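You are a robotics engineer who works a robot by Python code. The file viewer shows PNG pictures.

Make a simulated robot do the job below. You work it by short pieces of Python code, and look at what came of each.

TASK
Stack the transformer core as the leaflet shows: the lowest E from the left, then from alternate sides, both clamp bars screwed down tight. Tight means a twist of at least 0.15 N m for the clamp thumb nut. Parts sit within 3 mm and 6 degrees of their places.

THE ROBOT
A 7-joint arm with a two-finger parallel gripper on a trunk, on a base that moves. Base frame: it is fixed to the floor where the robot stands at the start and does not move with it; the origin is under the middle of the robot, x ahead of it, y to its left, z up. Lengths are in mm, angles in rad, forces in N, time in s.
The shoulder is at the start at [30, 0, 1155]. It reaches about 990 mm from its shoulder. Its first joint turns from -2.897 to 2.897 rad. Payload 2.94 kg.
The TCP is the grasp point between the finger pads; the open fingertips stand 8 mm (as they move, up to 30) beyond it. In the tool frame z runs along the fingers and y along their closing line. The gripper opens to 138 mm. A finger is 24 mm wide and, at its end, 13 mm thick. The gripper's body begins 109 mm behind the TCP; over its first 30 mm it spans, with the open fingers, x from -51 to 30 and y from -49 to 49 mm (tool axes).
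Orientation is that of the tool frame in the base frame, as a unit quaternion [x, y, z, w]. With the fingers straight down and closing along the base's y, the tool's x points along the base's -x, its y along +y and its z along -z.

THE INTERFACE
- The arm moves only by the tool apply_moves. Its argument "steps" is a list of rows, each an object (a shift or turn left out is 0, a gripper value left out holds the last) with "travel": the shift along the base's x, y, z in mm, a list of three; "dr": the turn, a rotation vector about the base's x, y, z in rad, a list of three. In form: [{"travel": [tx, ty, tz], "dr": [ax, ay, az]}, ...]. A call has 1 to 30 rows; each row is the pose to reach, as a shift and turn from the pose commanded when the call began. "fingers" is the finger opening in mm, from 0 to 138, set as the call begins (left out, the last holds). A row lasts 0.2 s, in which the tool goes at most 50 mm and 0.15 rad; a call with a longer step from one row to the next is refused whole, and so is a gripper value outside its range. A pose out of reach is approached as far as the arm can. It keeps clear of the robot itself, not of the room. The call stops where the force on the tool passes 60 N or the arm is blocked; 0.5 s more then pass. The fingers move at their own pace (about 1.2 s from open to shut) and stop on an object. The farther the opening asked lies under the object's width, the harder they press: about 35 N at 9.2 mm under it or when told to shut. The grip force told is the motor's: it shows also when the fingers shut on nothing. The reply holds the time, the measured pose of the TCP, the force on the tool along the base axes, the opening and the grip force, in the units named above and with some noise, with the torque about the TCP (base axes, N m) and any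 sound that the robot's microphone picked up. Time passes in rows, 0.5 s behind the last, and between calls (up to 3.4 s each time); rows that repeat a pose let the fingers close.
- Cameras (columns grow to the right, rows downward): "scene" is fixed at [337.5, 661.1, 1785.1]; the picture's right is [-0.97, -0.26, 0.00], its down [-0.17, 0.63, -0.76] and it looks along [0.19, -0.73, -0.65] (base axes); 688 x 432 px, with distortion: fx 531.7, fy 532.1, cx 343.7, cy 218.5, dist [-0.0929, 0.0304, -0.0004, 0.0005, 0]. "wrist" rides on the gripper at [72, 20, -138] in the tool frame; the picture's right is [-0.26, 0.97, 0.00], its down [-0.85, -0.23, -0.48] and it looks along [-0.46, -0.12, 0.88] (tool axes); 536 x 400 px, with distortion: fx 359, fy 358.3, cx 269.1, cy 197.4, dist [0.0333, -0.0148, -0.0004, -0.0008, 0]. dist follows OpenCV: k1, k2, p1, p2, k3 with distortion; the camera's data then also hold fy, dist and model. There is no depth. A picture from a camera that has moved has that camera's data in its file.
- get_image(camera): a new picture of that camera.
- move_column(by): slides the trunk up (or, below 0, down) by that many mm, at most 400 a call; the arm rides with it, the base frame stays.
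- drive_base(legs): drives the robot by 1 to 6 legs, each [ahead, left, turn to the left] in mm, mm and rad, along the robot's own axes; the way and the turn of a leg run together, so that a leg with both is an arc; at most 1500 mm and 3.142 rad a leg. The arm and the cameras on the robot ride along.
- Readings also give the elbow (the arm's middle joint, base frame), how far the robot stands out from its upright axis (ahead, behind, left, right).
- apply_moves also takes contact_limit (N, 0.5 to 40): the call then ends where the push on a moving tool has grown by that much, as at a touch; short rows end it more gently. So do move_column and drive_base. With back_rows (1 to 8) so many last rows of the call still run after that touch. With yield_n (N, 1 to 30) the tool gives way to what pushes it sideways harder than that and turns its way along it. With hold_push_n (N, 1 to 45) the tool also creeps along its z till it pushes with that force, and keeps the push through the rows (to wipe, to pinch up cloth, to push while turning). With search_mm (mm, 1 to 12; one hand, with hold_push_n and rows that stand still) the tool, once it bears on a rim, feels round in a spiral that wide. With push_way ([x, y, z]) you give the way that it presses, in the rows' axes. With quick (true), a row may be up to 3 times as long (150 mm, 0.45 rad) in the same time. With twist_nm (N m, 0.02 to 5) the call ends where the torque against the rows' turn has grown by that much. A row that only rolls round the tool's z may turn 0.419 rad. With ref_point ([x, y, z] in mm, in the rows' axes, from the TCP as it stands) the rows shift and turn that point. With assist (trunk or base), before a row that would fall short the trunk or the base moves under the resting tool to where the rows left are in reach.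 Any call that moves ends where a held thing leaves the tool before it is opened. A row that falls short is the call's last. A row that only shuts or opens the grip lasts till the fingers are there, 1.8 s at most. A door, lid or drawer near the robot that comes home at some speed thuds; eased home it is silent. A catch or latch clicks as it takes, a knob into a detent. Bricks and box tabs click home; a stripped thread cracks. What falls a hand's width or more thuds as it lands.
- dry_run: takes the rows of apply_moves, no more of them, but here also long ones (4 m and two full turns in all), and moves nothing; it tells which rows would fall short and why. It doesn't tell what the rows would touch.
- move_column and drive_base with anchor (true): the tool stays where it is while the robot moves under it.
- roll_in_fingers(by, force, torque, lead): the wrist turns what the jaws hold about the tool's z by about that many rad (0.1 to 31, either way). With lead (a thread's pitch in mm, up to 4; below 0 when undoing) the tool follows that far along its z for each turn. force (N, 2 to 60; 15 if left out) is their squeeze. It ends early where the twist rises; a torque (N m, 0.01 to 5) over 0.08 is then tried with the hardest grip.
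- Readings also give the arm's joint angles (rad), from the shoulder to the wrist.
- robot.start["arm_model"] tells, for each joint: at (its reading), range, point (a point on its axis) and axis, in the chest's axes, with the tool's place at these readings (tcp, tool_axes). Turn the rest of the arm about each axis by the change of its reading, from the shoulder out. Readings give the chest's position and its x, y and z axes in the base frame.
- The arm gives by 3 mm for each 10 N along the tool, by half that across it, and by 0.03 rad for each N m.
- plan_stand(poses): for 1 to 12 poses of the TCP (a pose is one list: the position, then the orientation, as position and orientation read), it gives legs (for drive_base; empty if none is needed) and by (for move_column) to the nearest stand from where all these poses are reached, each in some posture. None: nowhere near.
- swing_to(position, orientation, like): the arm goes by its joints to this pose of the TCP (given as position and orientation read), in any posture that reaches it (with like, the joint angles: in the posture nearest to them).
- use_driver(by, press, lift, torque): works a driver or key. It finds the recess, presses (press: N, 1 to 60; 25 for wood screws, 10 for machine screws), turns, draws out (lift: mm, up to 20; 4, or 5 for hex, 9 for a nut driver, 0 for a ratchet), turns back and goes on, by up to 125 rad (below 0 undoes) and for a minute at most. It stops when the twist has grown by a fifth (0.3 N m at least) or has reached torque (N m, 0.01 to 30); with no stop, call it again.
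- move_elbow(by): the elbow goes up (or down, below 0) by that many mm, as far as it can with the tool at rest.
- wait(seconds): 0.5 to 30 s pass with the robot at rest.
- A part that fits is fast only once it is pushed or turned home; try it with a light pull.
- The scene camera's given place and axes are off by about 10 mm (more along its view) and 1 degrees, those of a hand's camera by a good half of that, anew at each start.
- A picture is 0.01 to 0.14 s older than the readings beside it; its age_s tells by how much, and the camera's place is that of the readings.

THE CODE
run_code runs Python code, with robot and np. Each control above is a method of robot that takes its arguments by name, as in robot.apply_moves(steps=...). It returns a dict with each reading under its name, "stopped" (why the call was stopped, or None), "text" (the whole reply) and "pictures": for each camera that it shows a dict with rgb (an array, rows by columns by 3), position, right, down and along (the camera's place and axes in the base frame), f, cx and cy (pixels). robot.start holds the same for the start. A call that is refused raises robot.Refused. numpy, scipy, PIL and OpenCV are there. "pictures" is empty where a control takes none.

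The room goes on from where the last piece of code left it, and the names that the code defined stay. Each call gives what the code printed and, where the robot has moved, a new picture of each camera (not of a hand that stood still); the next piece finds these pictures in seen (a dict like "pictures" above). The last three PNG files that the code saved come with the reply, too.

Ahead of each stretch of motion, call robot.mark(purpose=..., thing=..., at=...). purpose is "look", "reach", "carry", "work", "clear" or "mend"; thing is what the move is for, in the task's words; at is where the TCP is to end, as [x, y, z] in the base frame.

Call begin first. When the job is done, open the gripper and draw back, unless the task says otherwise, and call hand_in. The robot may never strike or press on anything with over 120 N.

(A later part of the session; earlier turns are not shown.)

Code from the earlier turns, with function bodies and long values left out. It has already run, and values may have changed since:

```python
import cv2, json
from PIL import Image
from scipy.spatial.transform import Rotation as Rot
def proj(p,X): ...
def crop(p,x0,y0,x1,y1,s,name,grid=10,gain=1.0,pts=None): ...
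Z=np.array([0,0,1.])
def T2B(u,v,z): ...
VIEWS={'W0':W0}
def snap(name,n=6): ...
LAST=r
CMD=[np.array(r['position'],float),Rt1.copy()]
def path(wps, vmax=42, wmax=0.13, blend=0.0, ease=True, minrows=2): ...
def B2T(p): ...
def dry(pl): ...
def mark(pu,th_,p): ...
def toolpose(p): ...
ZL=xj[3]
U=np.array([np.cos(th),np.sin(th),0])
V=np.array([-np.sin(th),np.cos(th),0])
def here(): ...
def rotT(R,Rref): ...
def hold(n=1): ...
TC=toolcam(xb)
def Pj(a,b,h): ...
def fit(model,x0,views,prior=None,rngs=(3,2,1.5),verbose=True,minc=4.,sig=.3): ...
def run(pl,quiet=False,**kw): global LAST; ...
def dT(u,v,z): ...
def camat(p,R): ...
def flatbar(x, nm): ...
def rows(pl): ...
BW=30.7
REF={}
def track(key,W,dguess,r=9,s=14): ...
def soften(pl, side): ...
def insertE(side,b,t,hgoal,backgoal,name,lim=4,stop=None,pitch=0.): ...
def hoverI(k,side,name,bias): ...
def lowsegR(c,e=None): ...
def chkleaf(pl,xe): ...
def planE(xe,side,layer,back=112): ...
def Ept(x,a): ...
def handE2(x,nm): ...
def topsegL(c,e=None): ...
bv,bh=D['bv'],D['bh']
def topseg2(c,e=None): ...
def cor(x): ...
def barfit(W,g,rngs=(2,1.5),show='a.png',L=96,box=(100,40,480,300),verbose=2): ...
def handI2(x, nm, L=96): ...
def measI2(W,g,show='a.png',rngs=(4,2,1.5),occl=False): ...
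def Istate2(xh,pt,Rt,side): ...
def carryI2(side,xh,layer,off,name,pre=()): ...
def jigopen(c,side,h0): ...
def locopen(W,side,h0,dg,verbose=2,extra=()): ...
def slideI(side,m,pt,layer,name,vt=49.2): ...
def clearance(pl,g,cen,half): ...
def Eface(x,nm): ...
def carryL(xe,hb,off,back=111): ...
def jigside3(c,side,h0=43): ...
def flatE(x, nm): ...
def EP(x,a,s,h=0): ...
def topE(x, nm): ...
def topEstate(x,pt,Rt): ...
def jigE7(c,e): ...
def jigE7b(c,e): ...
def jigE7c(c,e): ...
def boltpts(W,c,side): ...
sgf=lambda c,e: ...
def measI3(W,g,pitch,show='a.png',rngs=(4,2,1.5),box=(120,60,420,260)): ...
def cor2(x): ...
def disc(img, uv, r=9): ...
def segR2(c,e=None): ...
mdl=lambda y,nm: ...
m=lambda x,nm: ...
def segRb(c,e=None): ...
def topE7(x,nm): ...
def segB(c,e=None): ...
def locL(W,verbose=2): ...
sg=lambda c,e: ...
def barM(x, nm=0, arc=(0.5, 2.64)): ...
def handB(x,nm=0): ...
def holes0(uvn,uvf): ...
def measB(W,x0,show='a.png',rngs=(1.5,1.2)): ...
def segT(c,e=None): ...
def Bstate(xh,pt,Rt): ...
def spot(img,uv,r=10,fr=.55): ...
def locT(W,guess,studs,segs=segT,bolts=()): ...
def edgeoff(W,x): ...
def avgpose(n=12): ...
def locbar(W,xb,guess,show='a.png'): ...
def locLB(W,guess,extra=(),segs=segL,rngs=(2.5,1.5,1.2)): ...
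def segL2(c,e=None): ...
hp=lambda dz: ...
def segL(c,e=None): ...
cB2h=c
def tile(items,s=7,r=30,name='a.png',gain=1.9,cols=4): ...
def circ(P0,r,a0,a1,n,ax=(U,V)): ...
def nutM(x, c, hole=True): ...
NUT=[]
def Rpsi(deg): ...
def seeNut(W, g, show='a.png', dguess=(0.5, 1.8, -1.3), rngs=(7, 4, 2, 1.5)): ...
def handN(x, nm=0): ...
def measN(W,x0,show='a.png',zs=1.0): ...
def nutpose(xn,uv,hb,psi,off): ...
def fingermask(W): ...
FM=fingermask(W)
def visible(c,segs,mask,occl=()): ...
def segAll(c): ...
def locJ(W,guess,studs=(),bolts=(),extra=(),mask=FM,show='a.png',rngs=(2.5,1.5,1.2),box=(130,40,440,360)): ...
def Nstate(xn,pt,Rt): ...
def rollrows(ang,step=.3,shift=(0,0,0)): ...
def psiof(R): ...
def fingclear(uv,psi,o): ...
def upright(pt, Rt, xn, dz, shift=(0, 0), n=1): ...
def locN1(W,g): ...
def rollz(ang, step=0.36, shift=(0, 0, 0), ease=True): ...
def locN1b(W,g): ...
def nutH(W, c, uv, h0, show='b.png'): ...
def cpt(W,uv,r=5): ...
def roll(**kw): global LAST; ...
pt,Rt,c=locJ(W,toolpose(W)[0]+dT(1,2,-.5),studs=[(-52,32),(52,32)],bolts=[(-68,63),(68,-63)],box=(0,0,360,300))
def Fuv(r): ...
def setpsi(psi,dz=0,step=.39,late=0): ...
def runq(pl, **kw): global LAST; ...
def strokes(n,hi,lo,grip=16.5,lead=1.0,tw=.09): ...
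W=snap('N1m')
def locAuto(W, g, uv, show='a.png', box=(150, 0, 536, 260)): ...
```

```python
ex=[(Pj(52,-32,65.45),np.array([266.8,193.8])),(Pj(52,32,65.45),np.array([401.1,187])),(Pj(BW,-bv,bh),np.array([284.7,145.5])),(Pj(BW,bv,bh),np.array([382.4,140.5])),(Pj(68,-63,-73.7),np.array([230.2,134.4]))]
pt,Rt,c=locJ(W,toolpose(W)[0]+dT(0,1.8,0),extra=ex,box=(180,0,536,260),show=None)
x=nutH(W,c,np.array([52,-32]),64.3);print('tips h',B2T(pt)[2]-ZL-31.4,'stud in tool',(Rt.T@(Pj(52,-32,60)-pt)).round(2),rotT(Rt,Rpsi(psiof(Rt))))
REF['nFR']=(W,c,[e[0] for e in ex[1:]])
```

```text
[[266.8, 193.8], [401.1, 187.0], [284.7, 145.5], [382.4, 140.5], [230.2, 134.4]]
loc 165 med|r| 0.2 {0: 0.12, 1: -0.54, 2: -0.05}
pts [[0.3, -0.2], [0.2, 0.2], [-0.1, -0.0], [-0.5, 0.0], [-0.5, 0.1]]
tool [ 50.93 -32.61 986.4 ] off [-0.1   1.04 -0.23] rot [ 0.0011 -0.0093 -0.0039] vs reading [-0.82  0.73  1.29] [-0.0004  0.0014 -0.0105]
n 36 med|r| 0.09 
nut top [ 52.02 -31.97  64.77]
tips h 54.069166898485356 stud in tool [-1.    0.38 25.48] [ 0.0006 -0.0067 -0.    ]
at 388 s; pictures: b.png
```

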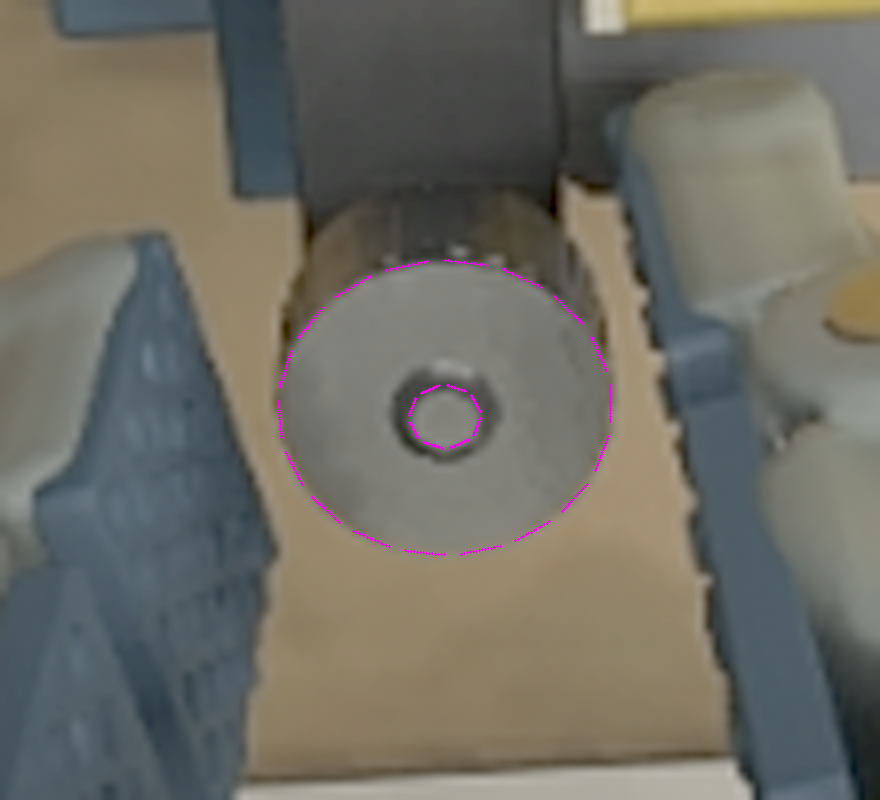

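```python
def strokes(n,hi,lo,grip=16.0,lead=.5,tw=.09,shift=(0,0)):
    tot=0;sh=np.array(shift,float)
    for i in range(n):
        pl=hold(1)+setpsi(lo,dz=-lead*(hi-lo)/360);pl=[(p+dT(sh[0],sh[1],0),R) for p,R in pl];sh*=0
        r=runq(pl,fingers=grip,twist_nm=tw);F=Fuv(r)
        tot+=hi-psiof(CMD[1]);print(i,'t',r['clock'],'F',F.round(1),'tq',r['torque'],'open',r['opening'],r['gripper_force'],'psi',round(psiof(CMD[1])),'z',round(r['position'][2],1),r['stopped'] or '',[l for l in r['text'].split('\n') if 'sound' in l or 'heard' in l] or '')
        if r['stopped'] or np.linalg.norm(F)>12: return r,tot
        s=np.clip(F[:2]*.06,-.3,.3)*(np.linalg.norm(F[:2])>2.5)
        r=runq([(p+dT(s[0],s[1],0),R) for p,R in hold(1)+setpsi(hi)],fingers=27)
        if r['stopped'] or np.linalg.norm(Fuv(r))>4: print('back',r['text']);return r,tot
    return r,tot
r,tot=strokes(17,193,107,shift=(0,.6));print(tot)
W=snap('N1n')
crop(W,180,90,430,240,4.6,'a.png',gain=1.5)
```

```text
0 t 390.6 F [ 1.3  1.7 -2.2] tq [0.04, -0.06, -0.04] open 18.5 7.6 psi 107 z 987.7  
1 t 394.6 F [ 1.3  1.8 -0.6] tq [0.03, -0.07, 0.04] open 18.9 7.1 psi 107 z 987.6  
2 t 397.9 F [-0.3 -0.1  0. ] tq [-0.01, -0.03, 0.01] open 18.9 6.8 psi 107 z 988.1  
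3 t 401.2 F [2.2 2.1 0.4] tq [0.02, -0.05, 0.03] open 18.9 7.0 psi 107 z 987.7  
4 t 404.6 F [ 2.1 -0.8  0.4] tq [-0.05, 0.01, 0.01] open 18.7 7.1 psi 107 z 987.7  
5 t 407.9 F [ 0.6 -0.6  3. ] tq [-0.06, -0.04, 0.03] open 18.6 7.3 psi 107 z 987.9  
6 t 411.2 F [ 0.8 -1.6  0.1] tq [-0.07, -0.07, 0.04] open 18.9 6.3 psi 107 z 987.6  
7 t 415.0 F [-0.6 -0.7  0.1] tq [-0.01, -0.07, -0.03] open 18.8 6.4 psi 107 z 985.8  
8 t 419.6 F [-1.5  2.  -1.2] tq [0.04, -0.02, 0.04] open 18.7 7.7 psi 107 z 985.7  
9 t 422.8 F [0.2 0.1 0.5] tq [-0.01, -0.02, 0.07] open 18.8 10.6 psi 179 z 985.6 stopped in row 3: the torque grew by the amount asked; the commanded pose is now the measured one 
787.700728971731
at 423 s; pictures: scene, wrist, a.png
```

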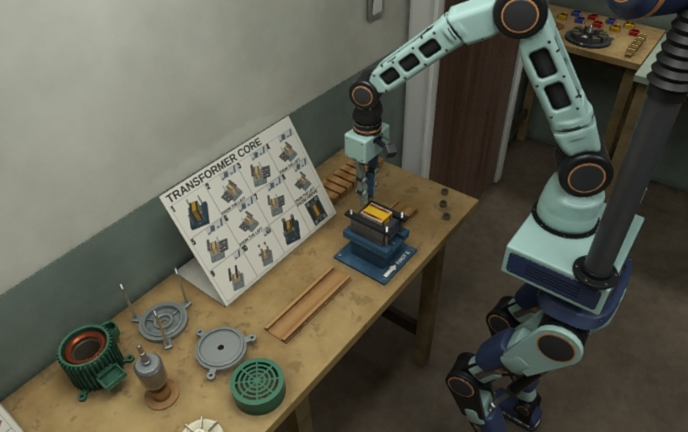

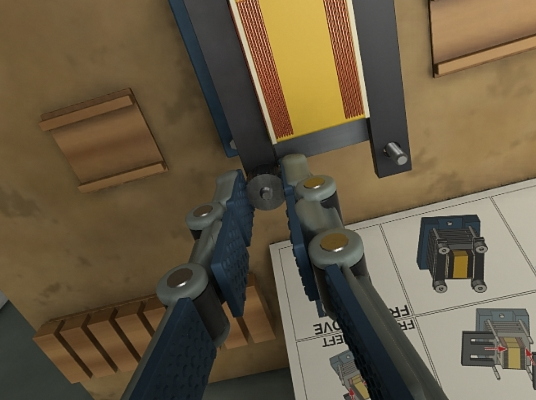

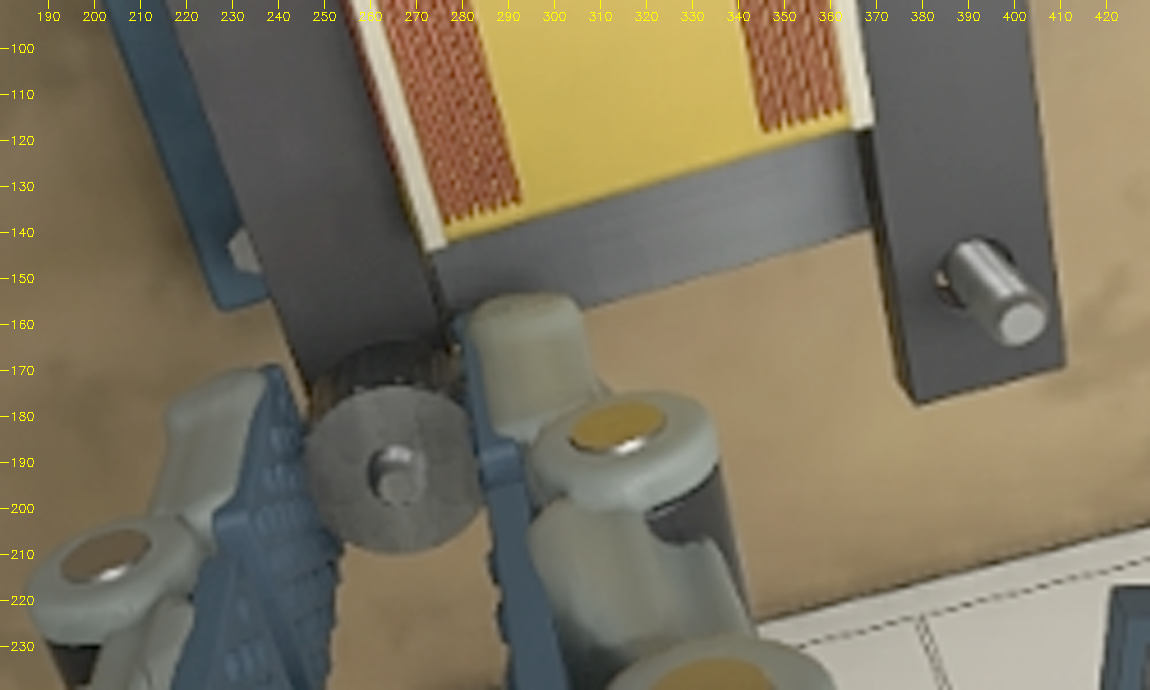

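```python
ex=[(Pj(52,-32,65.45),np.array([266.0,195.0])),(Pj(52,32,65.45),np.array([401.8,159.8])),(Pj(BW,-bv,bh),np.array([272.0,144.0])),(Pj(BW,bv,bh),np.array([369.5,116.8]))]
pt,Rt,c=locJ(W,toolpose(W)[0]+dT(0,1.8,0),extra=ex,box=(180,0,536,260),show='a.png')
x=nutH(W,c,np.array([52,-32]),62.5);print('tips h',B2T(pt)[2]-ZL-31.4,'stud in tool',(Rt.T@(Pj(52,-32,60)-pt)).round(2),rotT(Rt,Rpsi(psiof(Rt))))
# bar top heights from two-view fit
def barsM(x,nm):
    return flatbar([x[0],x[1],ZL+x[2],x[3],132,16.8],0)
cs={'N1l':locJ(VIEWS['N1l'],toolpose(VIEWS['N1l'])[0]+dT(1,2,-.5),studs=[(-52,32),(52,32)],bolts=[(-68,63),(68,-63)],show=None)[2],'N1m':REF['nFR'][1],'B2h':cB2h,'N1n':c}
for v0 in (32,-32):
    print(fit(barsM,[0,v0,49.5,0],[(k,cc,VIEWS[k]['f32']) for k,cc in cs.items()],rngs=(2,1.5,1.2),verbose=1,minc=3).round(2))
```

```text
[[266.0, 195.0], [401.8, 159.8], [272.0, 144.0], [369.5, 116.8]]
loc 97 med|r| 0.07 {0: 0.02, 1: -0.03}
pts [[-0.0, 0.2], [-0.5, -0.2], [0.2, 0.1], [0.2, -0.2]]
tool [ 50.94 -31.81 985.08] off [-0.23  1.11 -0.48] rot [ 0.0008 -0.0026 -0.0003] vs reading [-1.57  0.82  0.9 ] [-0.0029  0.0023  0.0007]
n 33 med|r| 0.13 
nut top [ 52.01 -32.04  62.3 ]
tips h 52.74918942923441 stud in tool [-1.07 -0.2  24.15] [ 0.001  0.    -0.   ]
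spot r 3.66; spot r 4.82; spot r 5.26; spot r 5.23; [[30.6, 228.4], [163.4, 89.6], [81.3, 123.7], [303.9, 125.9]]
loc 154 med|r| 0.12 {0: 0.03, 1: 0.08, 2: 0.06, 3: -0.16, 4: -0.15}
pts [[0.4, -0.1], [0.0, 0.4], [0.5, 0.5], [-0.3, 0.6]]
tool [ 52.97 -31.57 991.61] off [1.81 1.35 6.05] rot [-1.0000e-02  2.0000e-04 -2.0248e+00] vs reading [ 1.63  1.77 -0.25] [ 0.0051  0.0009 -0.001 ]
N1l 162 med|r| 0.49 
N1m 120 med|r| 0.22 
B2h 218 med|r| 0.09 
N1n 139 med|r| 0.21 
[ 0.53 32.16 50.63 -0.  ]
N1l 87 med|r| 0.58 
N1m 143 med|r| 0.29 
B2h 168 med|r| 0.09 
N1n 140 med|r| 0.35 
[ -0.51 -32.41  50.22   0.  ]
at 423 s; pictures: a.png, b.png
```

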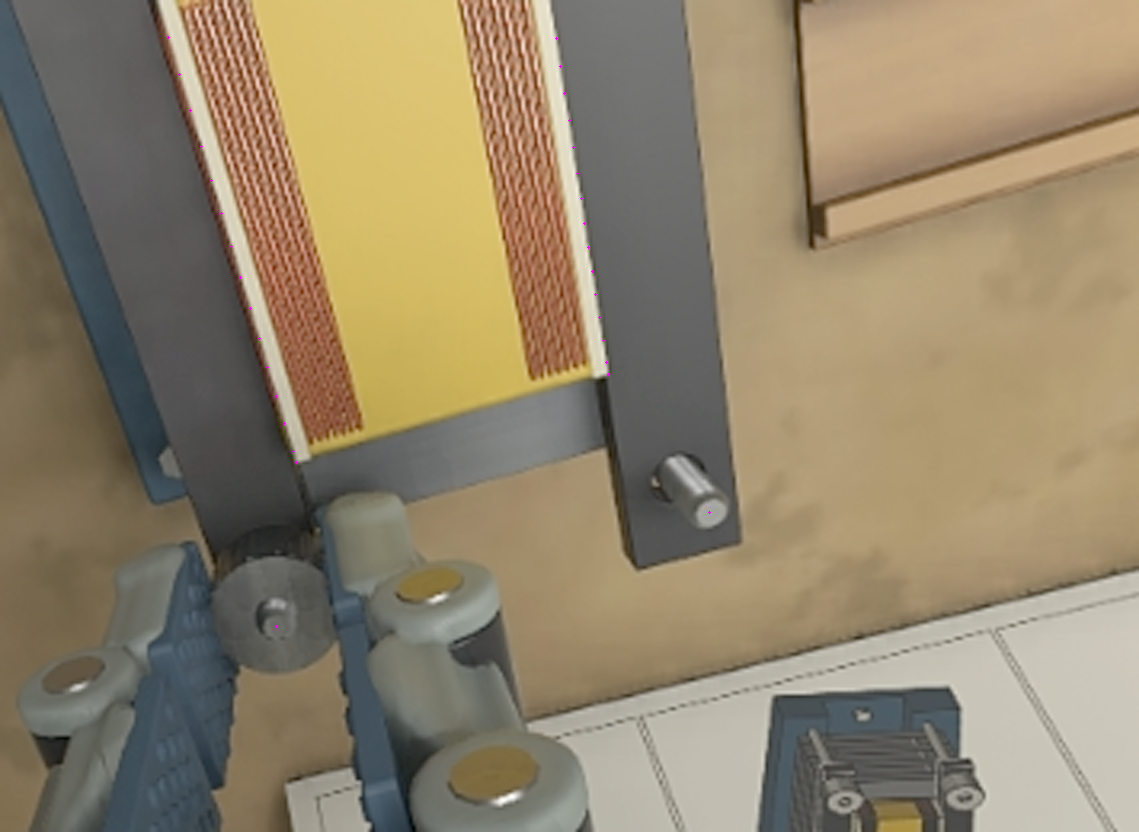

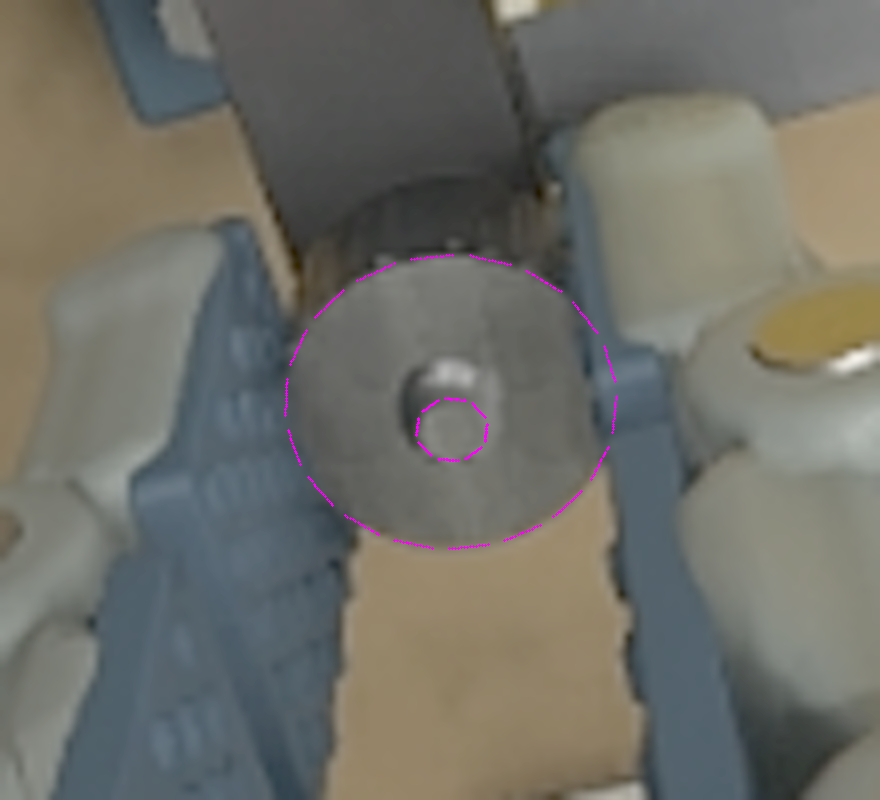

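```python
def tighten(lo,tw=.23,step=.07):
    p0=psiof(CMD[1]);pl=hold(2)+setpsi(lo,step=step)[:28]
    r=runq(pl,fingers=5,twist_nm=tw);print(r['text']);print('turned',round(p0-psiof(CMD[1]),1),'psi',round(psiof(CMD[1]),1));return r
r=tighten(108)
```

```text
clock: 426.4
position: [582.0, -339.0, 985.5]
orientation: [0.424, 0.905, 0.0, 0.0]
wrist_force: [0.0, -0.1, 0.1]
torque: [-0.02, 0.05, -0.01]
opening: 18.8
gripper_force: 31.1
joint angles: [-0.553, 0.436, -0.244, 1.874, 0.14, 0.846, 0.731]
elbow: [298.2, -303.9, 1463.9]
joints allow a turn about the tool's z of: [2.967, -4.712]
trunk travel left (down, up): [-372.0, 82.0]
robot x, y, heading: [87.8, -310.4, -0.385]
stands out: [517.0, 283.0, 283.0, 283.0]
chest position: [90.5, -313.9, 1151.4]
chest axes: [[0.9262, -0.377, 0.0], [0.377, 0.9262, 0.0], [0.0, 0.0, 1.0]]
stopped in row 10: the torque grew by the amount asked; the commanded pose is now the measured one
turned 26.8 psi 152.5
at 426 s; pictures: scene, wrist
```

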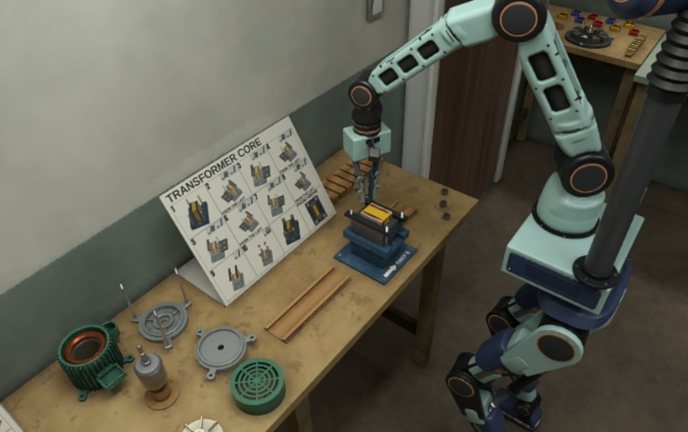

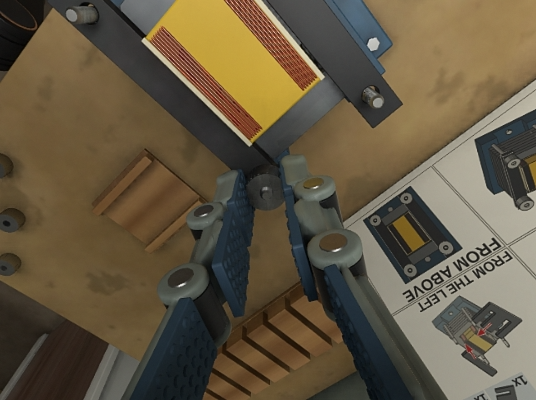

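```python
W=snap('N1o')
def goNut(i,psi,name,via,off=(-.6,1.8,-1.2)):
    n=NUT[i].copy();n[2]=828.1;R=Rpsi(psi);t=B2T(T2B(n[0],n[1],868)+R@np.array([.6,.4,0]))-np.array(off)
    c0=B2T(CMD[0]);p0=psiof(CMD[1])
    wps=[(T2B(c0[0],c0[1],c0[2]+13),CMD[1])]+[(T2B(*v[:3]),Rpsi(p0+(psi-p0)*v[3])) for v in via]+[(T2B(t[0]+1,t[1]+5,895),R),(T2B(*t),R)]
    pl=hold(1)+path(wps,blend=1,vmax=34);pl=pl[:-1]+[(.35*pl[-2][0]+.65*pl[-1][0],pl[-1][1]),pl[-1]]
    print(np.array([np.r_[B2T(p[0]),psiof(p[1])] for p in pl]).round(0).tolist());dry(pl);return pl,n
pl,n=goNut(0,178,'second thumb nut',[(40,-55,1010,.1),(-15,-140,985,.55)])
```

```text
[[51.0, -33.0, 986.0, 153.0], [51.0, -34.0, 1001.0, 153.0], [37.0, -59.0, 1010.0, 156.0], [21.0, -87.0, 1005.0, 159.0], [2.0, -114.0, 996.0, 163.0], [-15.0, -139.0, 985.0, 166.0], [-31.0, -164.0, 971.0, 169.0], [-49.0, -189.0, 952.0, 172.0], [-64.0, -211.0, 929.0, 175.0], [-73.0, -226.0, 903.0, 177.0], [-75.0, -232.0, 881.0, 178.0], [-75.0, -233.0, 873.0, 178.0], [-75.0, -234.0, 869.0, 178.0]]
every row is in reach
at 427 s; pictures: scene, wrist
```

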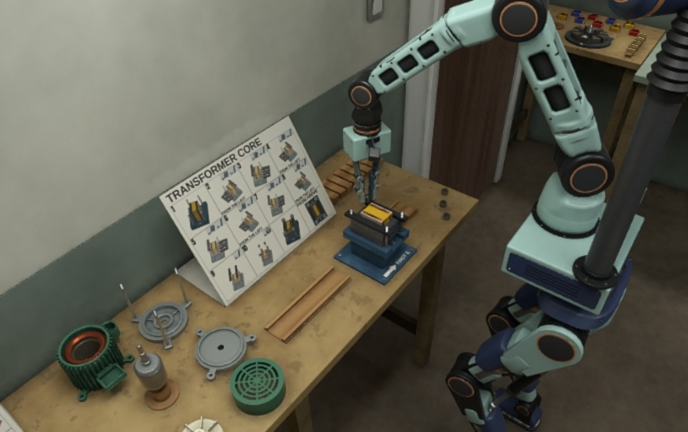

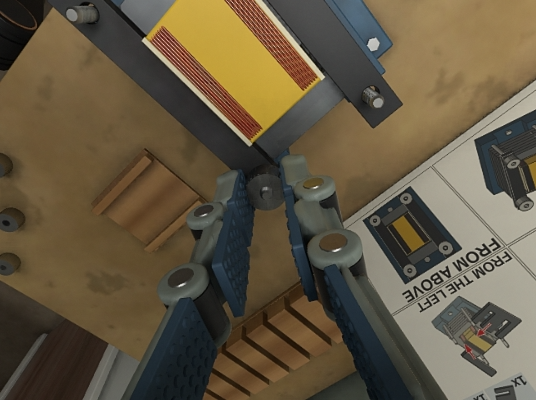

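```python
def goNut(i,psi,name,via,off=(-.6,1.8,-1.2)):
    n=NUT[i].copy();n[2]=828.1;R=Rpsi(psi);t=B2T(T2B(n[0],n[1],868)+R@np.array([.6,.4,0]))-np.array(off)
    c0=B2T(CMD[0]);p0=psiof(CMD[1]);sv=list(CMD)
    pre=hold(1)+[(CMD[0]+Z*5,CMD[1]),(CMD[0]+Z*20,CMD[1])];CMD[0]=pre[-1][0]
    wps=[(T2B(*v[:3]),Rpsi(p0+(psi-p0)*v[3])) for v in via]+[(T2B(t[0]+1,t[1]+5,895),R),(T2B(*t),R)]
    pl=pre+path(wps,blend=1,vmax=34);CMD[0]=sv[0];pl=pl[:-1]+[(.35*pl[-2][0]+.65*pl[-1][0],pl[-1][1]),pl[-1]]
    print(np.array([np.r_[B2T(p[0]),psiof(p[1])] for p in pl]).round(0).tolist());return pl,n
pl,n=goNut(0,178,'second thumb nut',[(38,-58,1012,.1),(-15,-140,985,.55)])
mark('reach','second thumb nut',T2B(n[0],n[1],849))
r=run(pl,fingers=36)
W=snap('N2a')
x,d,Rr=seeNut(W,n,dguess=(-.6,1.5,-1))
```

```text
[[51.0, -33.0, 986.0, 153.0], [51.0, -33.0, 991.0, 153.0], [51.0, -33.0, 1006.0, 153.0], [44.0, -47.0, 1010.0, 154.0], [31.0, -70.0, 1011.0, 157.0], [14.0, -96.0, 1005.0, 160.0], [-3.0, -122.0, 994.0, 164.0], [-18.0, -145.0, 982.0, 167.0], [-35.0, -169.0, 967.0, 170.0], [-51.0, -192.0, 948.0, 172.0], [-65.0, -212.0, 926.0, 175.0], [-73.0, -227.0, 901.0, 177.0], [-75.0, -232.0, 881.0, 178.0], [-75.0, -233.0, 873.0, 178.0], [-75.0, -234.0, 869.0, 178.0]]
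t 430.3 stop None cmd [ -74.7 -234.   869.2] read-cmd [ 0.1 -1.3  0.5] F [-0.7 -0.2 -0.9] tq [0.05, 0.02, -0.01] open 35.5 0.0 q [-0.02, 0.42, -0.17, 2.44, 0.24, 0.3, -0.3]
n 66 med|r| 0.17 
nut [ -74.91 -233.88  828.59] tool [ -74.68 -233.74  869.51] delta [ -0.23  -0.15 -40.92] rot [ 0.0023  0.0006 -0.0095]
at 430 s; pictures: scene, wrist, a.png
```

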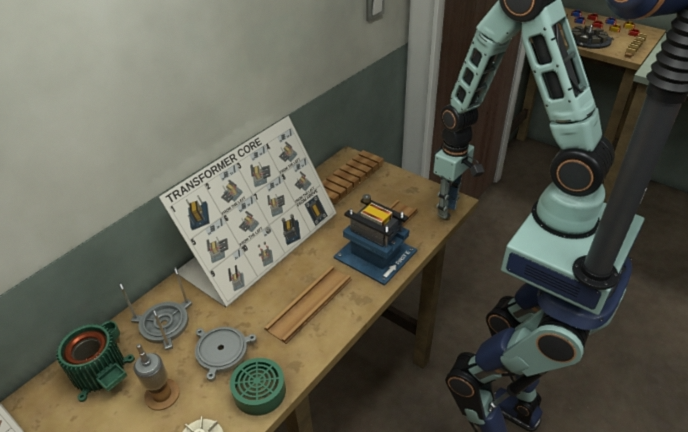

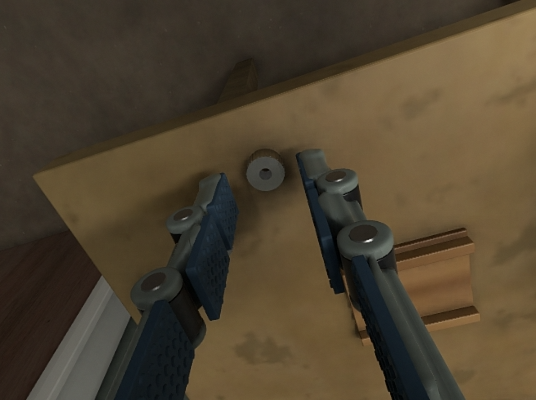

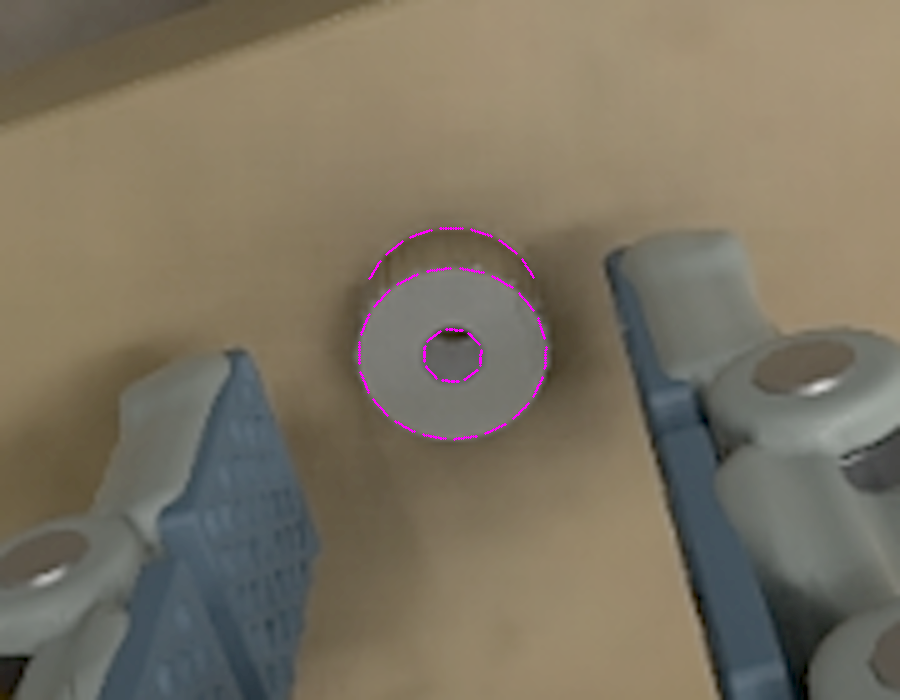

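```python
def takeNut(n,d,Rr,name,dest,tag,psi2):
    c0=B2T(CMD[0]);R=CMD[1].copy();dd=B2T(T2B(*d)-Rr@np.array([-.6,-.4,21.4]));print(dd.round(2))
    pl=[(T2B(*(c0+dd*np.array([min(1,2*s),min(1,2*s),s]))),R) for s in (.25,.5,.75,.92,1)]
    r=run(pl,contact_limit=5);W=snap(tag+'b')
    x,d,Rr=seeNut(W,n,dguess=(-.6,1.5,-1),show=None);t=Rr.T@dT(*d);print('in tool',t.round(2))
    if r['stopped'] or abs(t[0]+.6)>2 or abs(t[1])>4: return None
    r=run(hold(3),fingers=5);W=snap(tag+'c');xn=measN(W,[t[0],-.4,t[2],0,10],show=None)
    if not(r['gripper_force']>30 and 16<r['opening']<22): return None
    c0=B2T(CMD[0]);mark('carry',name,Pj(dest[0],dest[1],87));p0=psiof(CMD[1])
    r=run(path([(T2B(c0[0],c0[1]+1,c0[2]+12),CMD[1]),(T2B(c0[0]+1,c0[1]+10,c0[2]+32),Rpsi(p0+(psi2-p0)*.1))],blend=1,vmax=12))
    W=snap(tag+'d');return measN(W,xn)
xn2=takeNut(n,d,Rr,'second thumb nut',(-52,32),'N2',193)
```

```text
[ -0.8    0.23 -19.52]
t 431.6 stop None cmd [ -75.5 -233.8  849.7] read-cmd [1.8 0.9 0.2] F [-1.   0.4  0. ] tq [-0.06, -0.01, -0.02] open 35.5 0.0 q [0.01, 0.48, -0.13, 2.44, 0.26, 0.23, -0.32]
n 65 med|r| 0.12 
nut [ -74.98 -232.96  828.37] tool [ -74.94 -232.49  847.94] delta [ -0.04  -0.47 -19.57] rot [ 0.0044 -0.0019 -0.0093]
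in tool [ 0.05 -0.56 19.57]
t 432.7 stop None cmd [ -75.5 -233.8  849.7] read-cmd [1.8 0.9 0.3] F [ 0.2 -0.8  0.4] tq [-0.02, 0.01, 0.03] open 18.6 34.4 q [0.01, 0.48, -0.12, 2.44, 0.26, 0.23, -0.33]
['mean force: [0.15, 0.09, -0.01]']
h 50 med|r| 0.22 
nut in hand [ 1.1400e-01 -2.3200e-01  1.9907e+01 -6.0000e-03  9.9840e+00]
t 434.0 stop None cmd [ -74.5 -223.8  881.7] read-cmd [0.4 0.1 1.2] F [-0.4  0.9 -0.2] tq [-0.03, 0.0, 0.0] open 18.6 34.5 q [-0.07, 0.38, -0.18, 2.44, 0.22, 0.33, -0.27]
h 49 med|r| 0.15 
nut in hand [-1.1500e-01 -1.3800e-01  2.0219e+01  5.0000e-03  9.9840e+00]
at 434 s; pictures: scene, wrist, a.png
```

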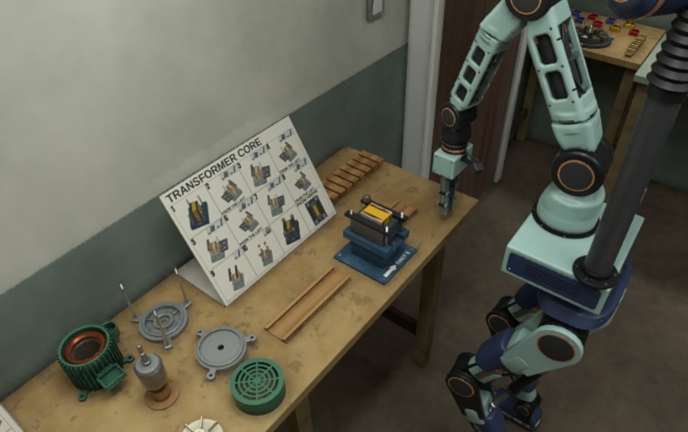

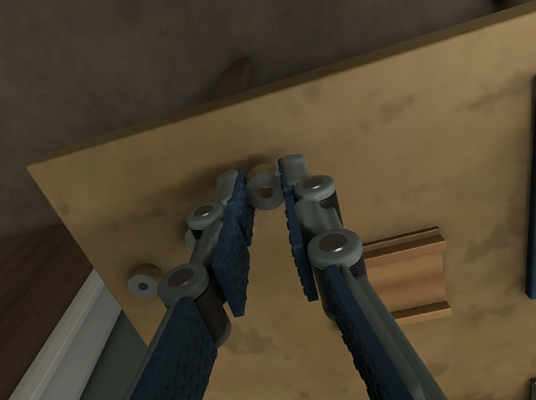

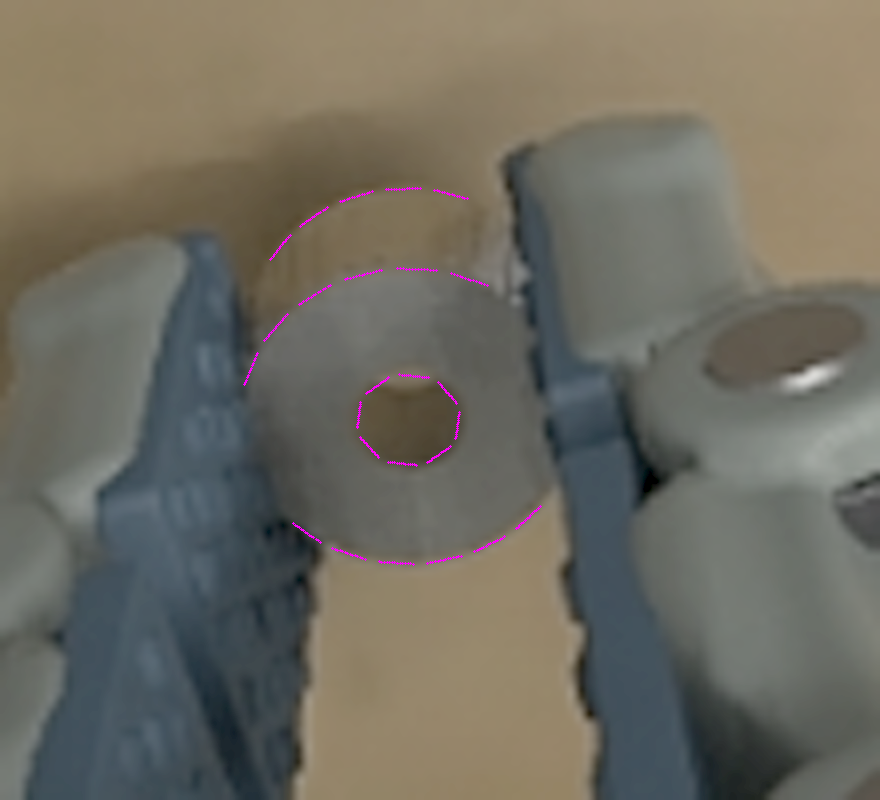

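```python
def fixz(xn,z):
    cpos=TC['position'];s=(z-cpos[2])/(xn[2]-cpos[2]);o=xn.copy();o[:3]=cpos+s*(xn[:3]-cpos);return o
xn2=fixz(xn2,20.6);print(xn2)
def carryNut(xn,uv,psi,via,off=(0,1.5,-.3)):
    tg=nutpose(xn,uv,65.45+4.5,psi,off);p0=psiof(CMD[1]);a=np.array(via[-1][:2])-tg[:2];a/=np.linalg.norm(a)
    wps=[(T2B(*v[:3]),Rpsi(p0+(psi-p0)*v[3])) for v in via]+[(T2B(tg[0]+13*a[0],tg[1]+13*a[1],tg[2]+9),Rpsi(psi)),(T2B(tg[0],tg[1],tg[2]+5),Rpsi(psi)),(T2B(*tg),Rpsi(psi))]
    pl=path(wps,blend=1,vmax=18);print(np.array([np.r_[B2T(p[0]),psiof(p[1])] for p in pl]).round(0).tolist());return pl
pl=carryNut(xn2,(-52,32),193,[(-68,-160,945,.4),(-60,-75,1008,.75),(-55,-25,1016,.9)])
r=run(pl)
W=snap('N2e');xn=measN(W,xn2,show=None)
cg=camat(toolpose(W)[0]+dT(0,1.2,0),toolpose(W)[1])
PTS=[Pj(a,b,65.45) for a in(-52,52) for b in(-32,32)]+[Pj(a,b,-73.7) for a in(-68,68) for b in(-63,63)]+[Pj(a*BW,b*bv,bh) for a in(-1,1) for b in(-1,1)]
crop(W,60,0,460,380,2.8,'b.png',gain=1.5,grid=20,pts=proj(cg,PTS))
```

```text
[-3.04860276e-01 -1.90063062e-01  2.06000000e+01  4.79833741e-03
  9.98370609e+00]
[[-74.0, -218.0, 888.0, 180.0], [-73.0, -207.0, 900.0, 181.0], [-71.0, -195.0, 913.0, 182.0], [-70.0, -182.0, 925.0, 183.0], [-69.0, -169.0, 937.0, 184.0], [-68.0, -156.0, 948.0, 185.0], [-66.0, -143.0, 961.0, 186.0], [-65.0, -129.0, 973.0, 187.0], [-64.0, -115.0, 985.0, 187.0], [-62.0, -101.0, 996.0, 188.0], [-61.0, -86.0, 1004.0, 189.0], [-60.0, -71.0, 1009.0, 190.0], [-58.0, -54.0, 1013.0, 191.0], [-56.0, -36.0, 1015.0, 191.0], [-55.0, -18.0, 1016.0, 192.0], [-54.0, -1.0, 1015.0, 192.0], [-53.0, 17.0, 1013.0, 193.0], [-52.0, 30.0, 1009.0, 193.0], [-52.0, 31.0, 1004.0, 193.0]]
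t 438.2 stop None cmd [ -52.3   30.6 1003.7] read-cmd [ 0.2  0.  -0.1] F [ 0.8 -0.5  0.8] tq [0.02, -0.04, 0.01] open 18.6 34.7 q [-0.61, 0.26, -0.0, 2.08, 0.0, 0.81, 0.38]
h 50 med|r| 0.12 
nut in hand [-1.6900e-01 -9.7000e-02  2.0308e+01  1.0000e-02  1.0001e+01]
at 438 s; pictures: scene, wrist, b.png
```

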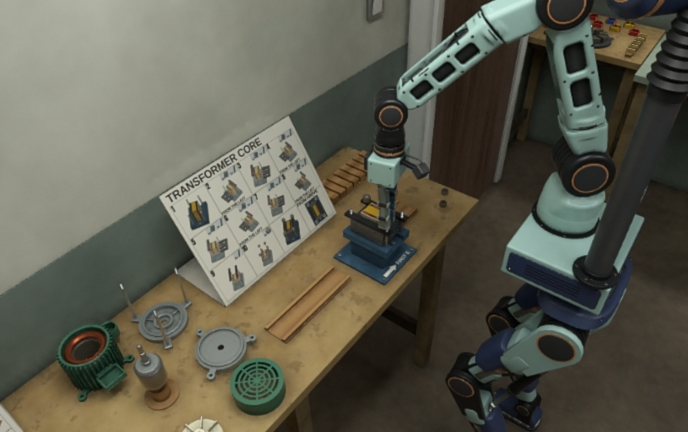

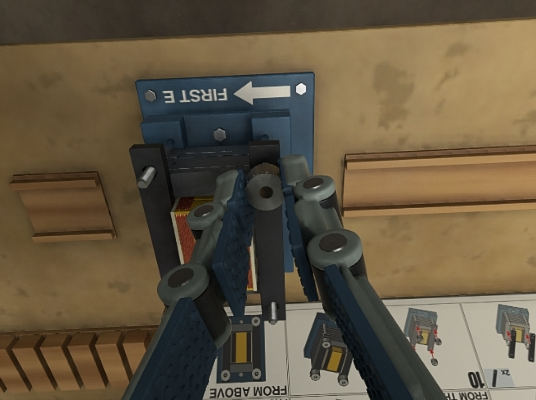

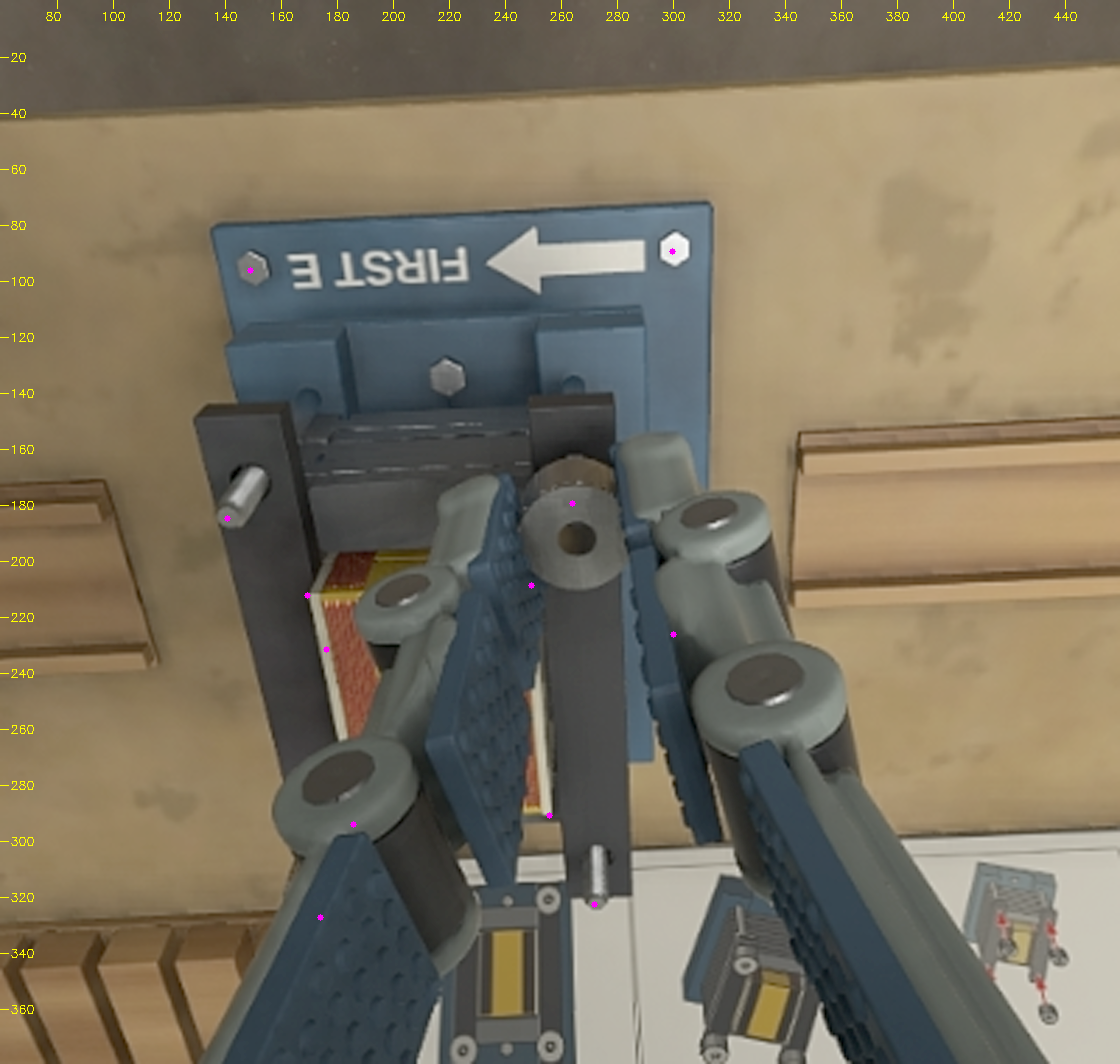

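```python
def zoompts(W,uvs,r=12,s=12,name='c.png',marks=None,gain=1.6):
    ims=[]
    for k,(u,v) in enumerate(uvs):
        u,v=int(round(u)),int(round(v));t=cv2.copyMakeBorder(W['f32'].astype(np.float32),r,r,r,r,cv2.BORDER_REPLICATE)[v:v+2*r+1,u:u+2*r+1];t=cv2.resize(t,None,fx=s,fy=s,interpolation=cv2.INTER_CUBIC)
        t=np.clip(255*(np.clip(t,0,255)/255.)**(1/gain),0,255).astype(np.uint8).copy()
        for a in range(-r,r+1):
            if (u+a)%5==0: X=int((a+r+.5)*s);cv2.line(t,(X,0),(X,6),(255,255,0),1);cv2.putText(t,str(u+a),(X-12,17),0,.35,(255,255,0),1)
            if (v+a)%5==0: Y=int((a+r+.5)*s);cv2.line(t,(0,Y),(6,Y),(255,255,0),1);cv2.putText(t,str(v+a),(8,Y+4),0,.35,(255,255,0),1)
        if marks is not None: m=marks[k];cv2.circle(t,(int((m[0]-u+r+.5)*s),int((m[1]-v+r+.5)*s)),2,(255,0,255),-1)
        ims.append(t)
    while len(ims)%3: ims.append(ims[0]*0)
    Image.fromarray(np.vstack([np.hstack(ims[i:i+3]) for i in range(0,len(ims),3)])).save(name)
ex=[(Pj(-52,-32,65.45),np.array([142.3,185.3])),(Pj(52,32,65.45),np.array([273.2,322.3])),(Pj(-68,-63,-73.7),np.array([150.2,95.3])),(Pj(-BW,-bv,bh),np.array([170.7,212.0])),(Pj(BW,bv,bh),np.array([256.5,290.5]))]
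pt,Rt,c=locJ(W,toolpose(W)[0]+dT(0,1.2,0),extra=ex,bolts=[(-68,63)],box=(110,60,340,340))
b=Nstate(xn2,pt,Rt)
zoompts(W,[e[1] for e in ex],marks=proj(c,[e[0] for e in ex]))
```

```text
spot r 5.32; [[142.3, 185.3], [273.2, 322.3], [150.2, 95.3], [170.7, 212.0], [256.5, 290.5], [300.5, 88.5]]
loc 56 med|r| 0.55 {0: -0.42, 1: -0.82, 2: 0.63, 3: -0.19, 4: -0.95, 5: -0.22, 6: -0.4}
pts [[-0.2, -0.5], [-0.3, -0.1], [-0.3, -0.0], [-0.3, 0.1], [0.5, -0.0], [0.1, -0.0]]
tool [ -53.23   32.22 1002.79] off [-0.89  1.6  -0.89] rot [ 0.0007 -0.0039 -0.0004] vs reading [-0.2   0.57 -0.12] [-0.0012 -0.005  -0.0001]
nut bottom [-52.76  32.13  69.36] axis tilt [ 0.0007 -0.0039 -0.    ]
at 438 s; pictures: a.png, c.png
```

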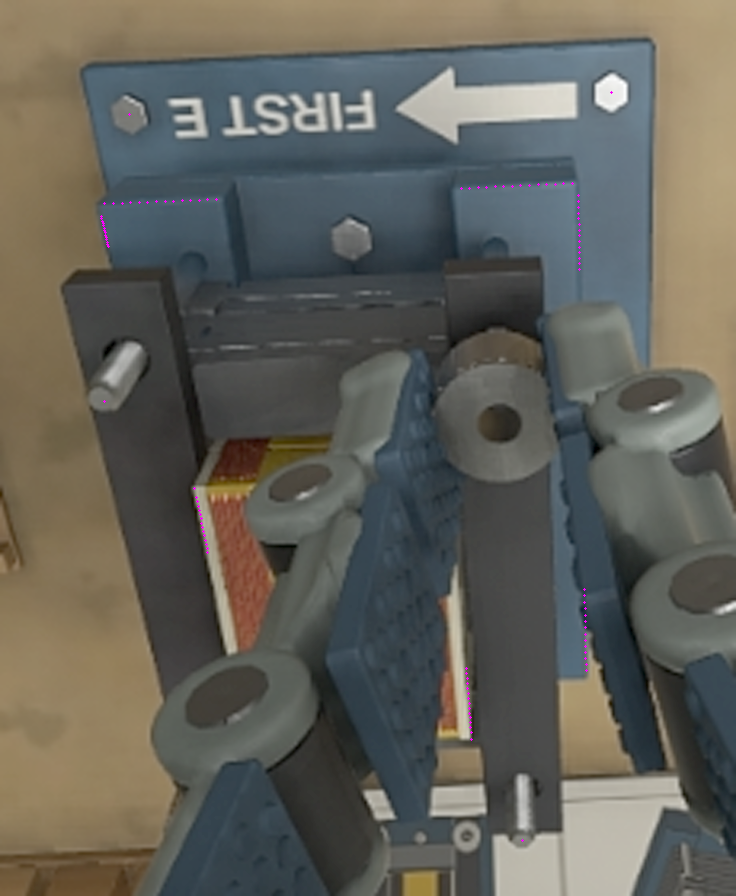

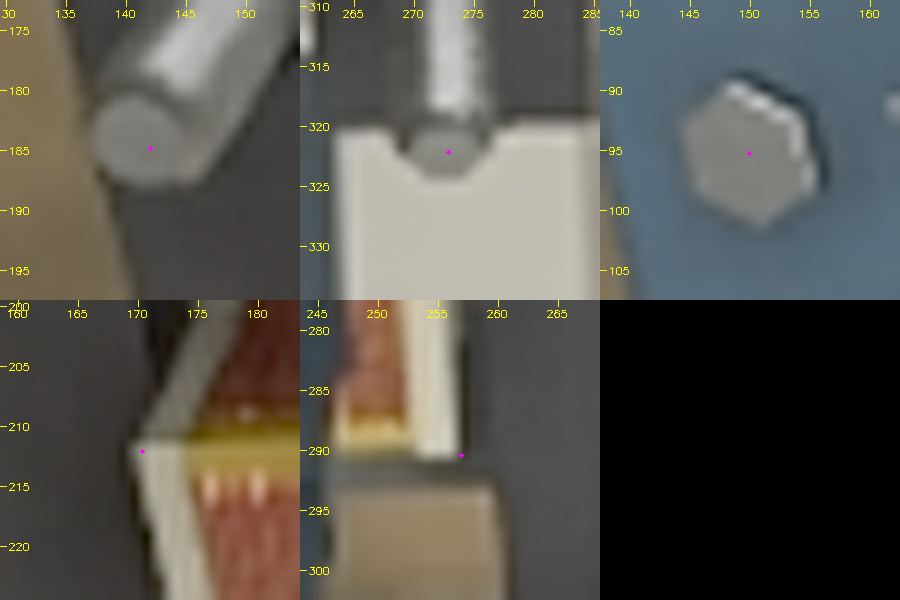

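```python
ex=[(Pj(-52,-32,65.45),np.array([141.2,184.1])),(Pj(52,32,65.45),np.array([272.6,322.3])),(Pj(-68,-63,-73.7),np.array([149.6,95.6])),(Pj(-BW,-bv,bh),np.array([169.7,211.3])),(Pj(BW,bv,bh),np.array([256.6,290.7]))]
pt,Rt,c=locJ(W,toolpose(W)[0]+dT(0,1.2,0),extra=ex,bolts=[(-68,63)],show=None)
b=Nstate(xn2,pt,Rt)
REF['nNL']=(W,c,[e[0] for e in ex]+[Pj(-68,63,-73.7)])
d=np.array([-52,32])-b[:2];print(d)
```

```text
spot r 5.32; [[141.2, 184.1], [272.6, 322.3], [149.6, 95.6], [169.7, 211.3], [256.6, 290.7], [300.5, 88.5]]
loc 58 med|r| 0.25 {0: 0.09, 1: -0.5, 2: 0.3, 3: 0.07, 4: -0.76, 5: -0.02, 6: -0.0}
pts [[-0.0, -0.2], [0.1, 0.1], [-0.0, -0.2], [-0.0, 0.2], [0.0, -0.2], [-0.2, 0.0]]
tool [ -52.3    32.43 1002.5 ] off [ 0.04  1.81 -1.18] rot [ 0.0008  0.0014 -0.0011] vs reading [ 0.73  0.78 -0.42] [-0.0011  0.0003 -0.0008]
nut bottom [-52.    32.34  69.07] axis tilt [ 0.0008  0.0014 -0.    ]
[ 0.00488249 -0.33959876]
at 438 s; pictures: none, as the robot has not moved
```

```python
def slideNut(b,uv,xn,key,tag,lim=4):
    c0=B2T(CMD[0]);R=CMD[1].copy();d=np.array(uv)-b[:2];D=b[2]-52.3
    zs=[.08,.2,.33,.5,.68,.84,.93,1]
    pl=[(T2B(c0[0]+d[0]*min(1,z/.2),c0[1]+d[1]*min(1,z/.2),c0[2]-D*z),R) for z in zs]
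    p0=here()[0];r=run(pl,contact_limit=lim);W=snap(tag);return W,toolpose(W)[0]-p0
def locT2(key,W,g,show='a.png',box=(110,60,340,340),mask=FM):
    P=track(key,W,g-toolpose(W)[0],r=6,s=9);print(len(P),'tracked')
    return locJ(W,g,extra=P,show=show,box=box,mask=mask)
W,mv=slideNut(b,(-52,32),xn2,'nNL','N2f')
pt,Rt,c=locT2('nNL',W,pt+mv)
b=Nstate(xn2,pt,Rt);xn=measN(W,xn2,show='b.png')
```

```text
t 440.3 stop stopped in row 8: the force on the tool changed by as much as was asked; the commanded pose now lies on the row's line, as far along as the tool got cmd [-51.6  30.1 988.6] read-cmd [-0.9  0.4  0.2] F [-0.1  1.1  0.6] tq [-0.01, -0.03, -0.05] open 18.6 34.9 q [-0.65, 0.28, -0.06, 2.09, 0.02, 0.77, 0.36]
["stopped in row 8: the force on the tool changed by as much as was asked; the commanded pose now lies on the row's line, as far along as the tool got"]
6 tracked
[[132.9, 197.1], [274.0, 340.4], [145.2, 99.3], [164.2, 225.7], [257.0, 306.9], [302.5, 92.1]]
loc 71 med|r| 0.24 {0: -0.01, 1: -0.51, 2: 0.28, 3: -0.11, 4: -0.62, 5: 0.27, 6: -0.01}
pts [[0.0, 0.1], [-0.1, 0.1], [-0.1, 0.0], [-0.1, -0.3], [-0.0, 0.1], [-0.1, -0.2]]
tool [-52.41  32.13 988.08] off [-0.77  2.03 -0.56] rot [ 0.0002 -0.0005 -0.0024] vs reading [-0.07  0.99  0.21] [-0.0033  0.0006 -0.0016]
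nut bottom [-52.05  32.02  54.65] axis tilt [ 0.0002 -0.0005  0.    ]
h 50 med|r| 0.15 
nut in hand [-2.9100e-01 -1.7700e-01  2.0607e+01 -1.0000e-03  9.9920e+00]
at 440 s; pictures: scene, wrist, a.png, b.png
```

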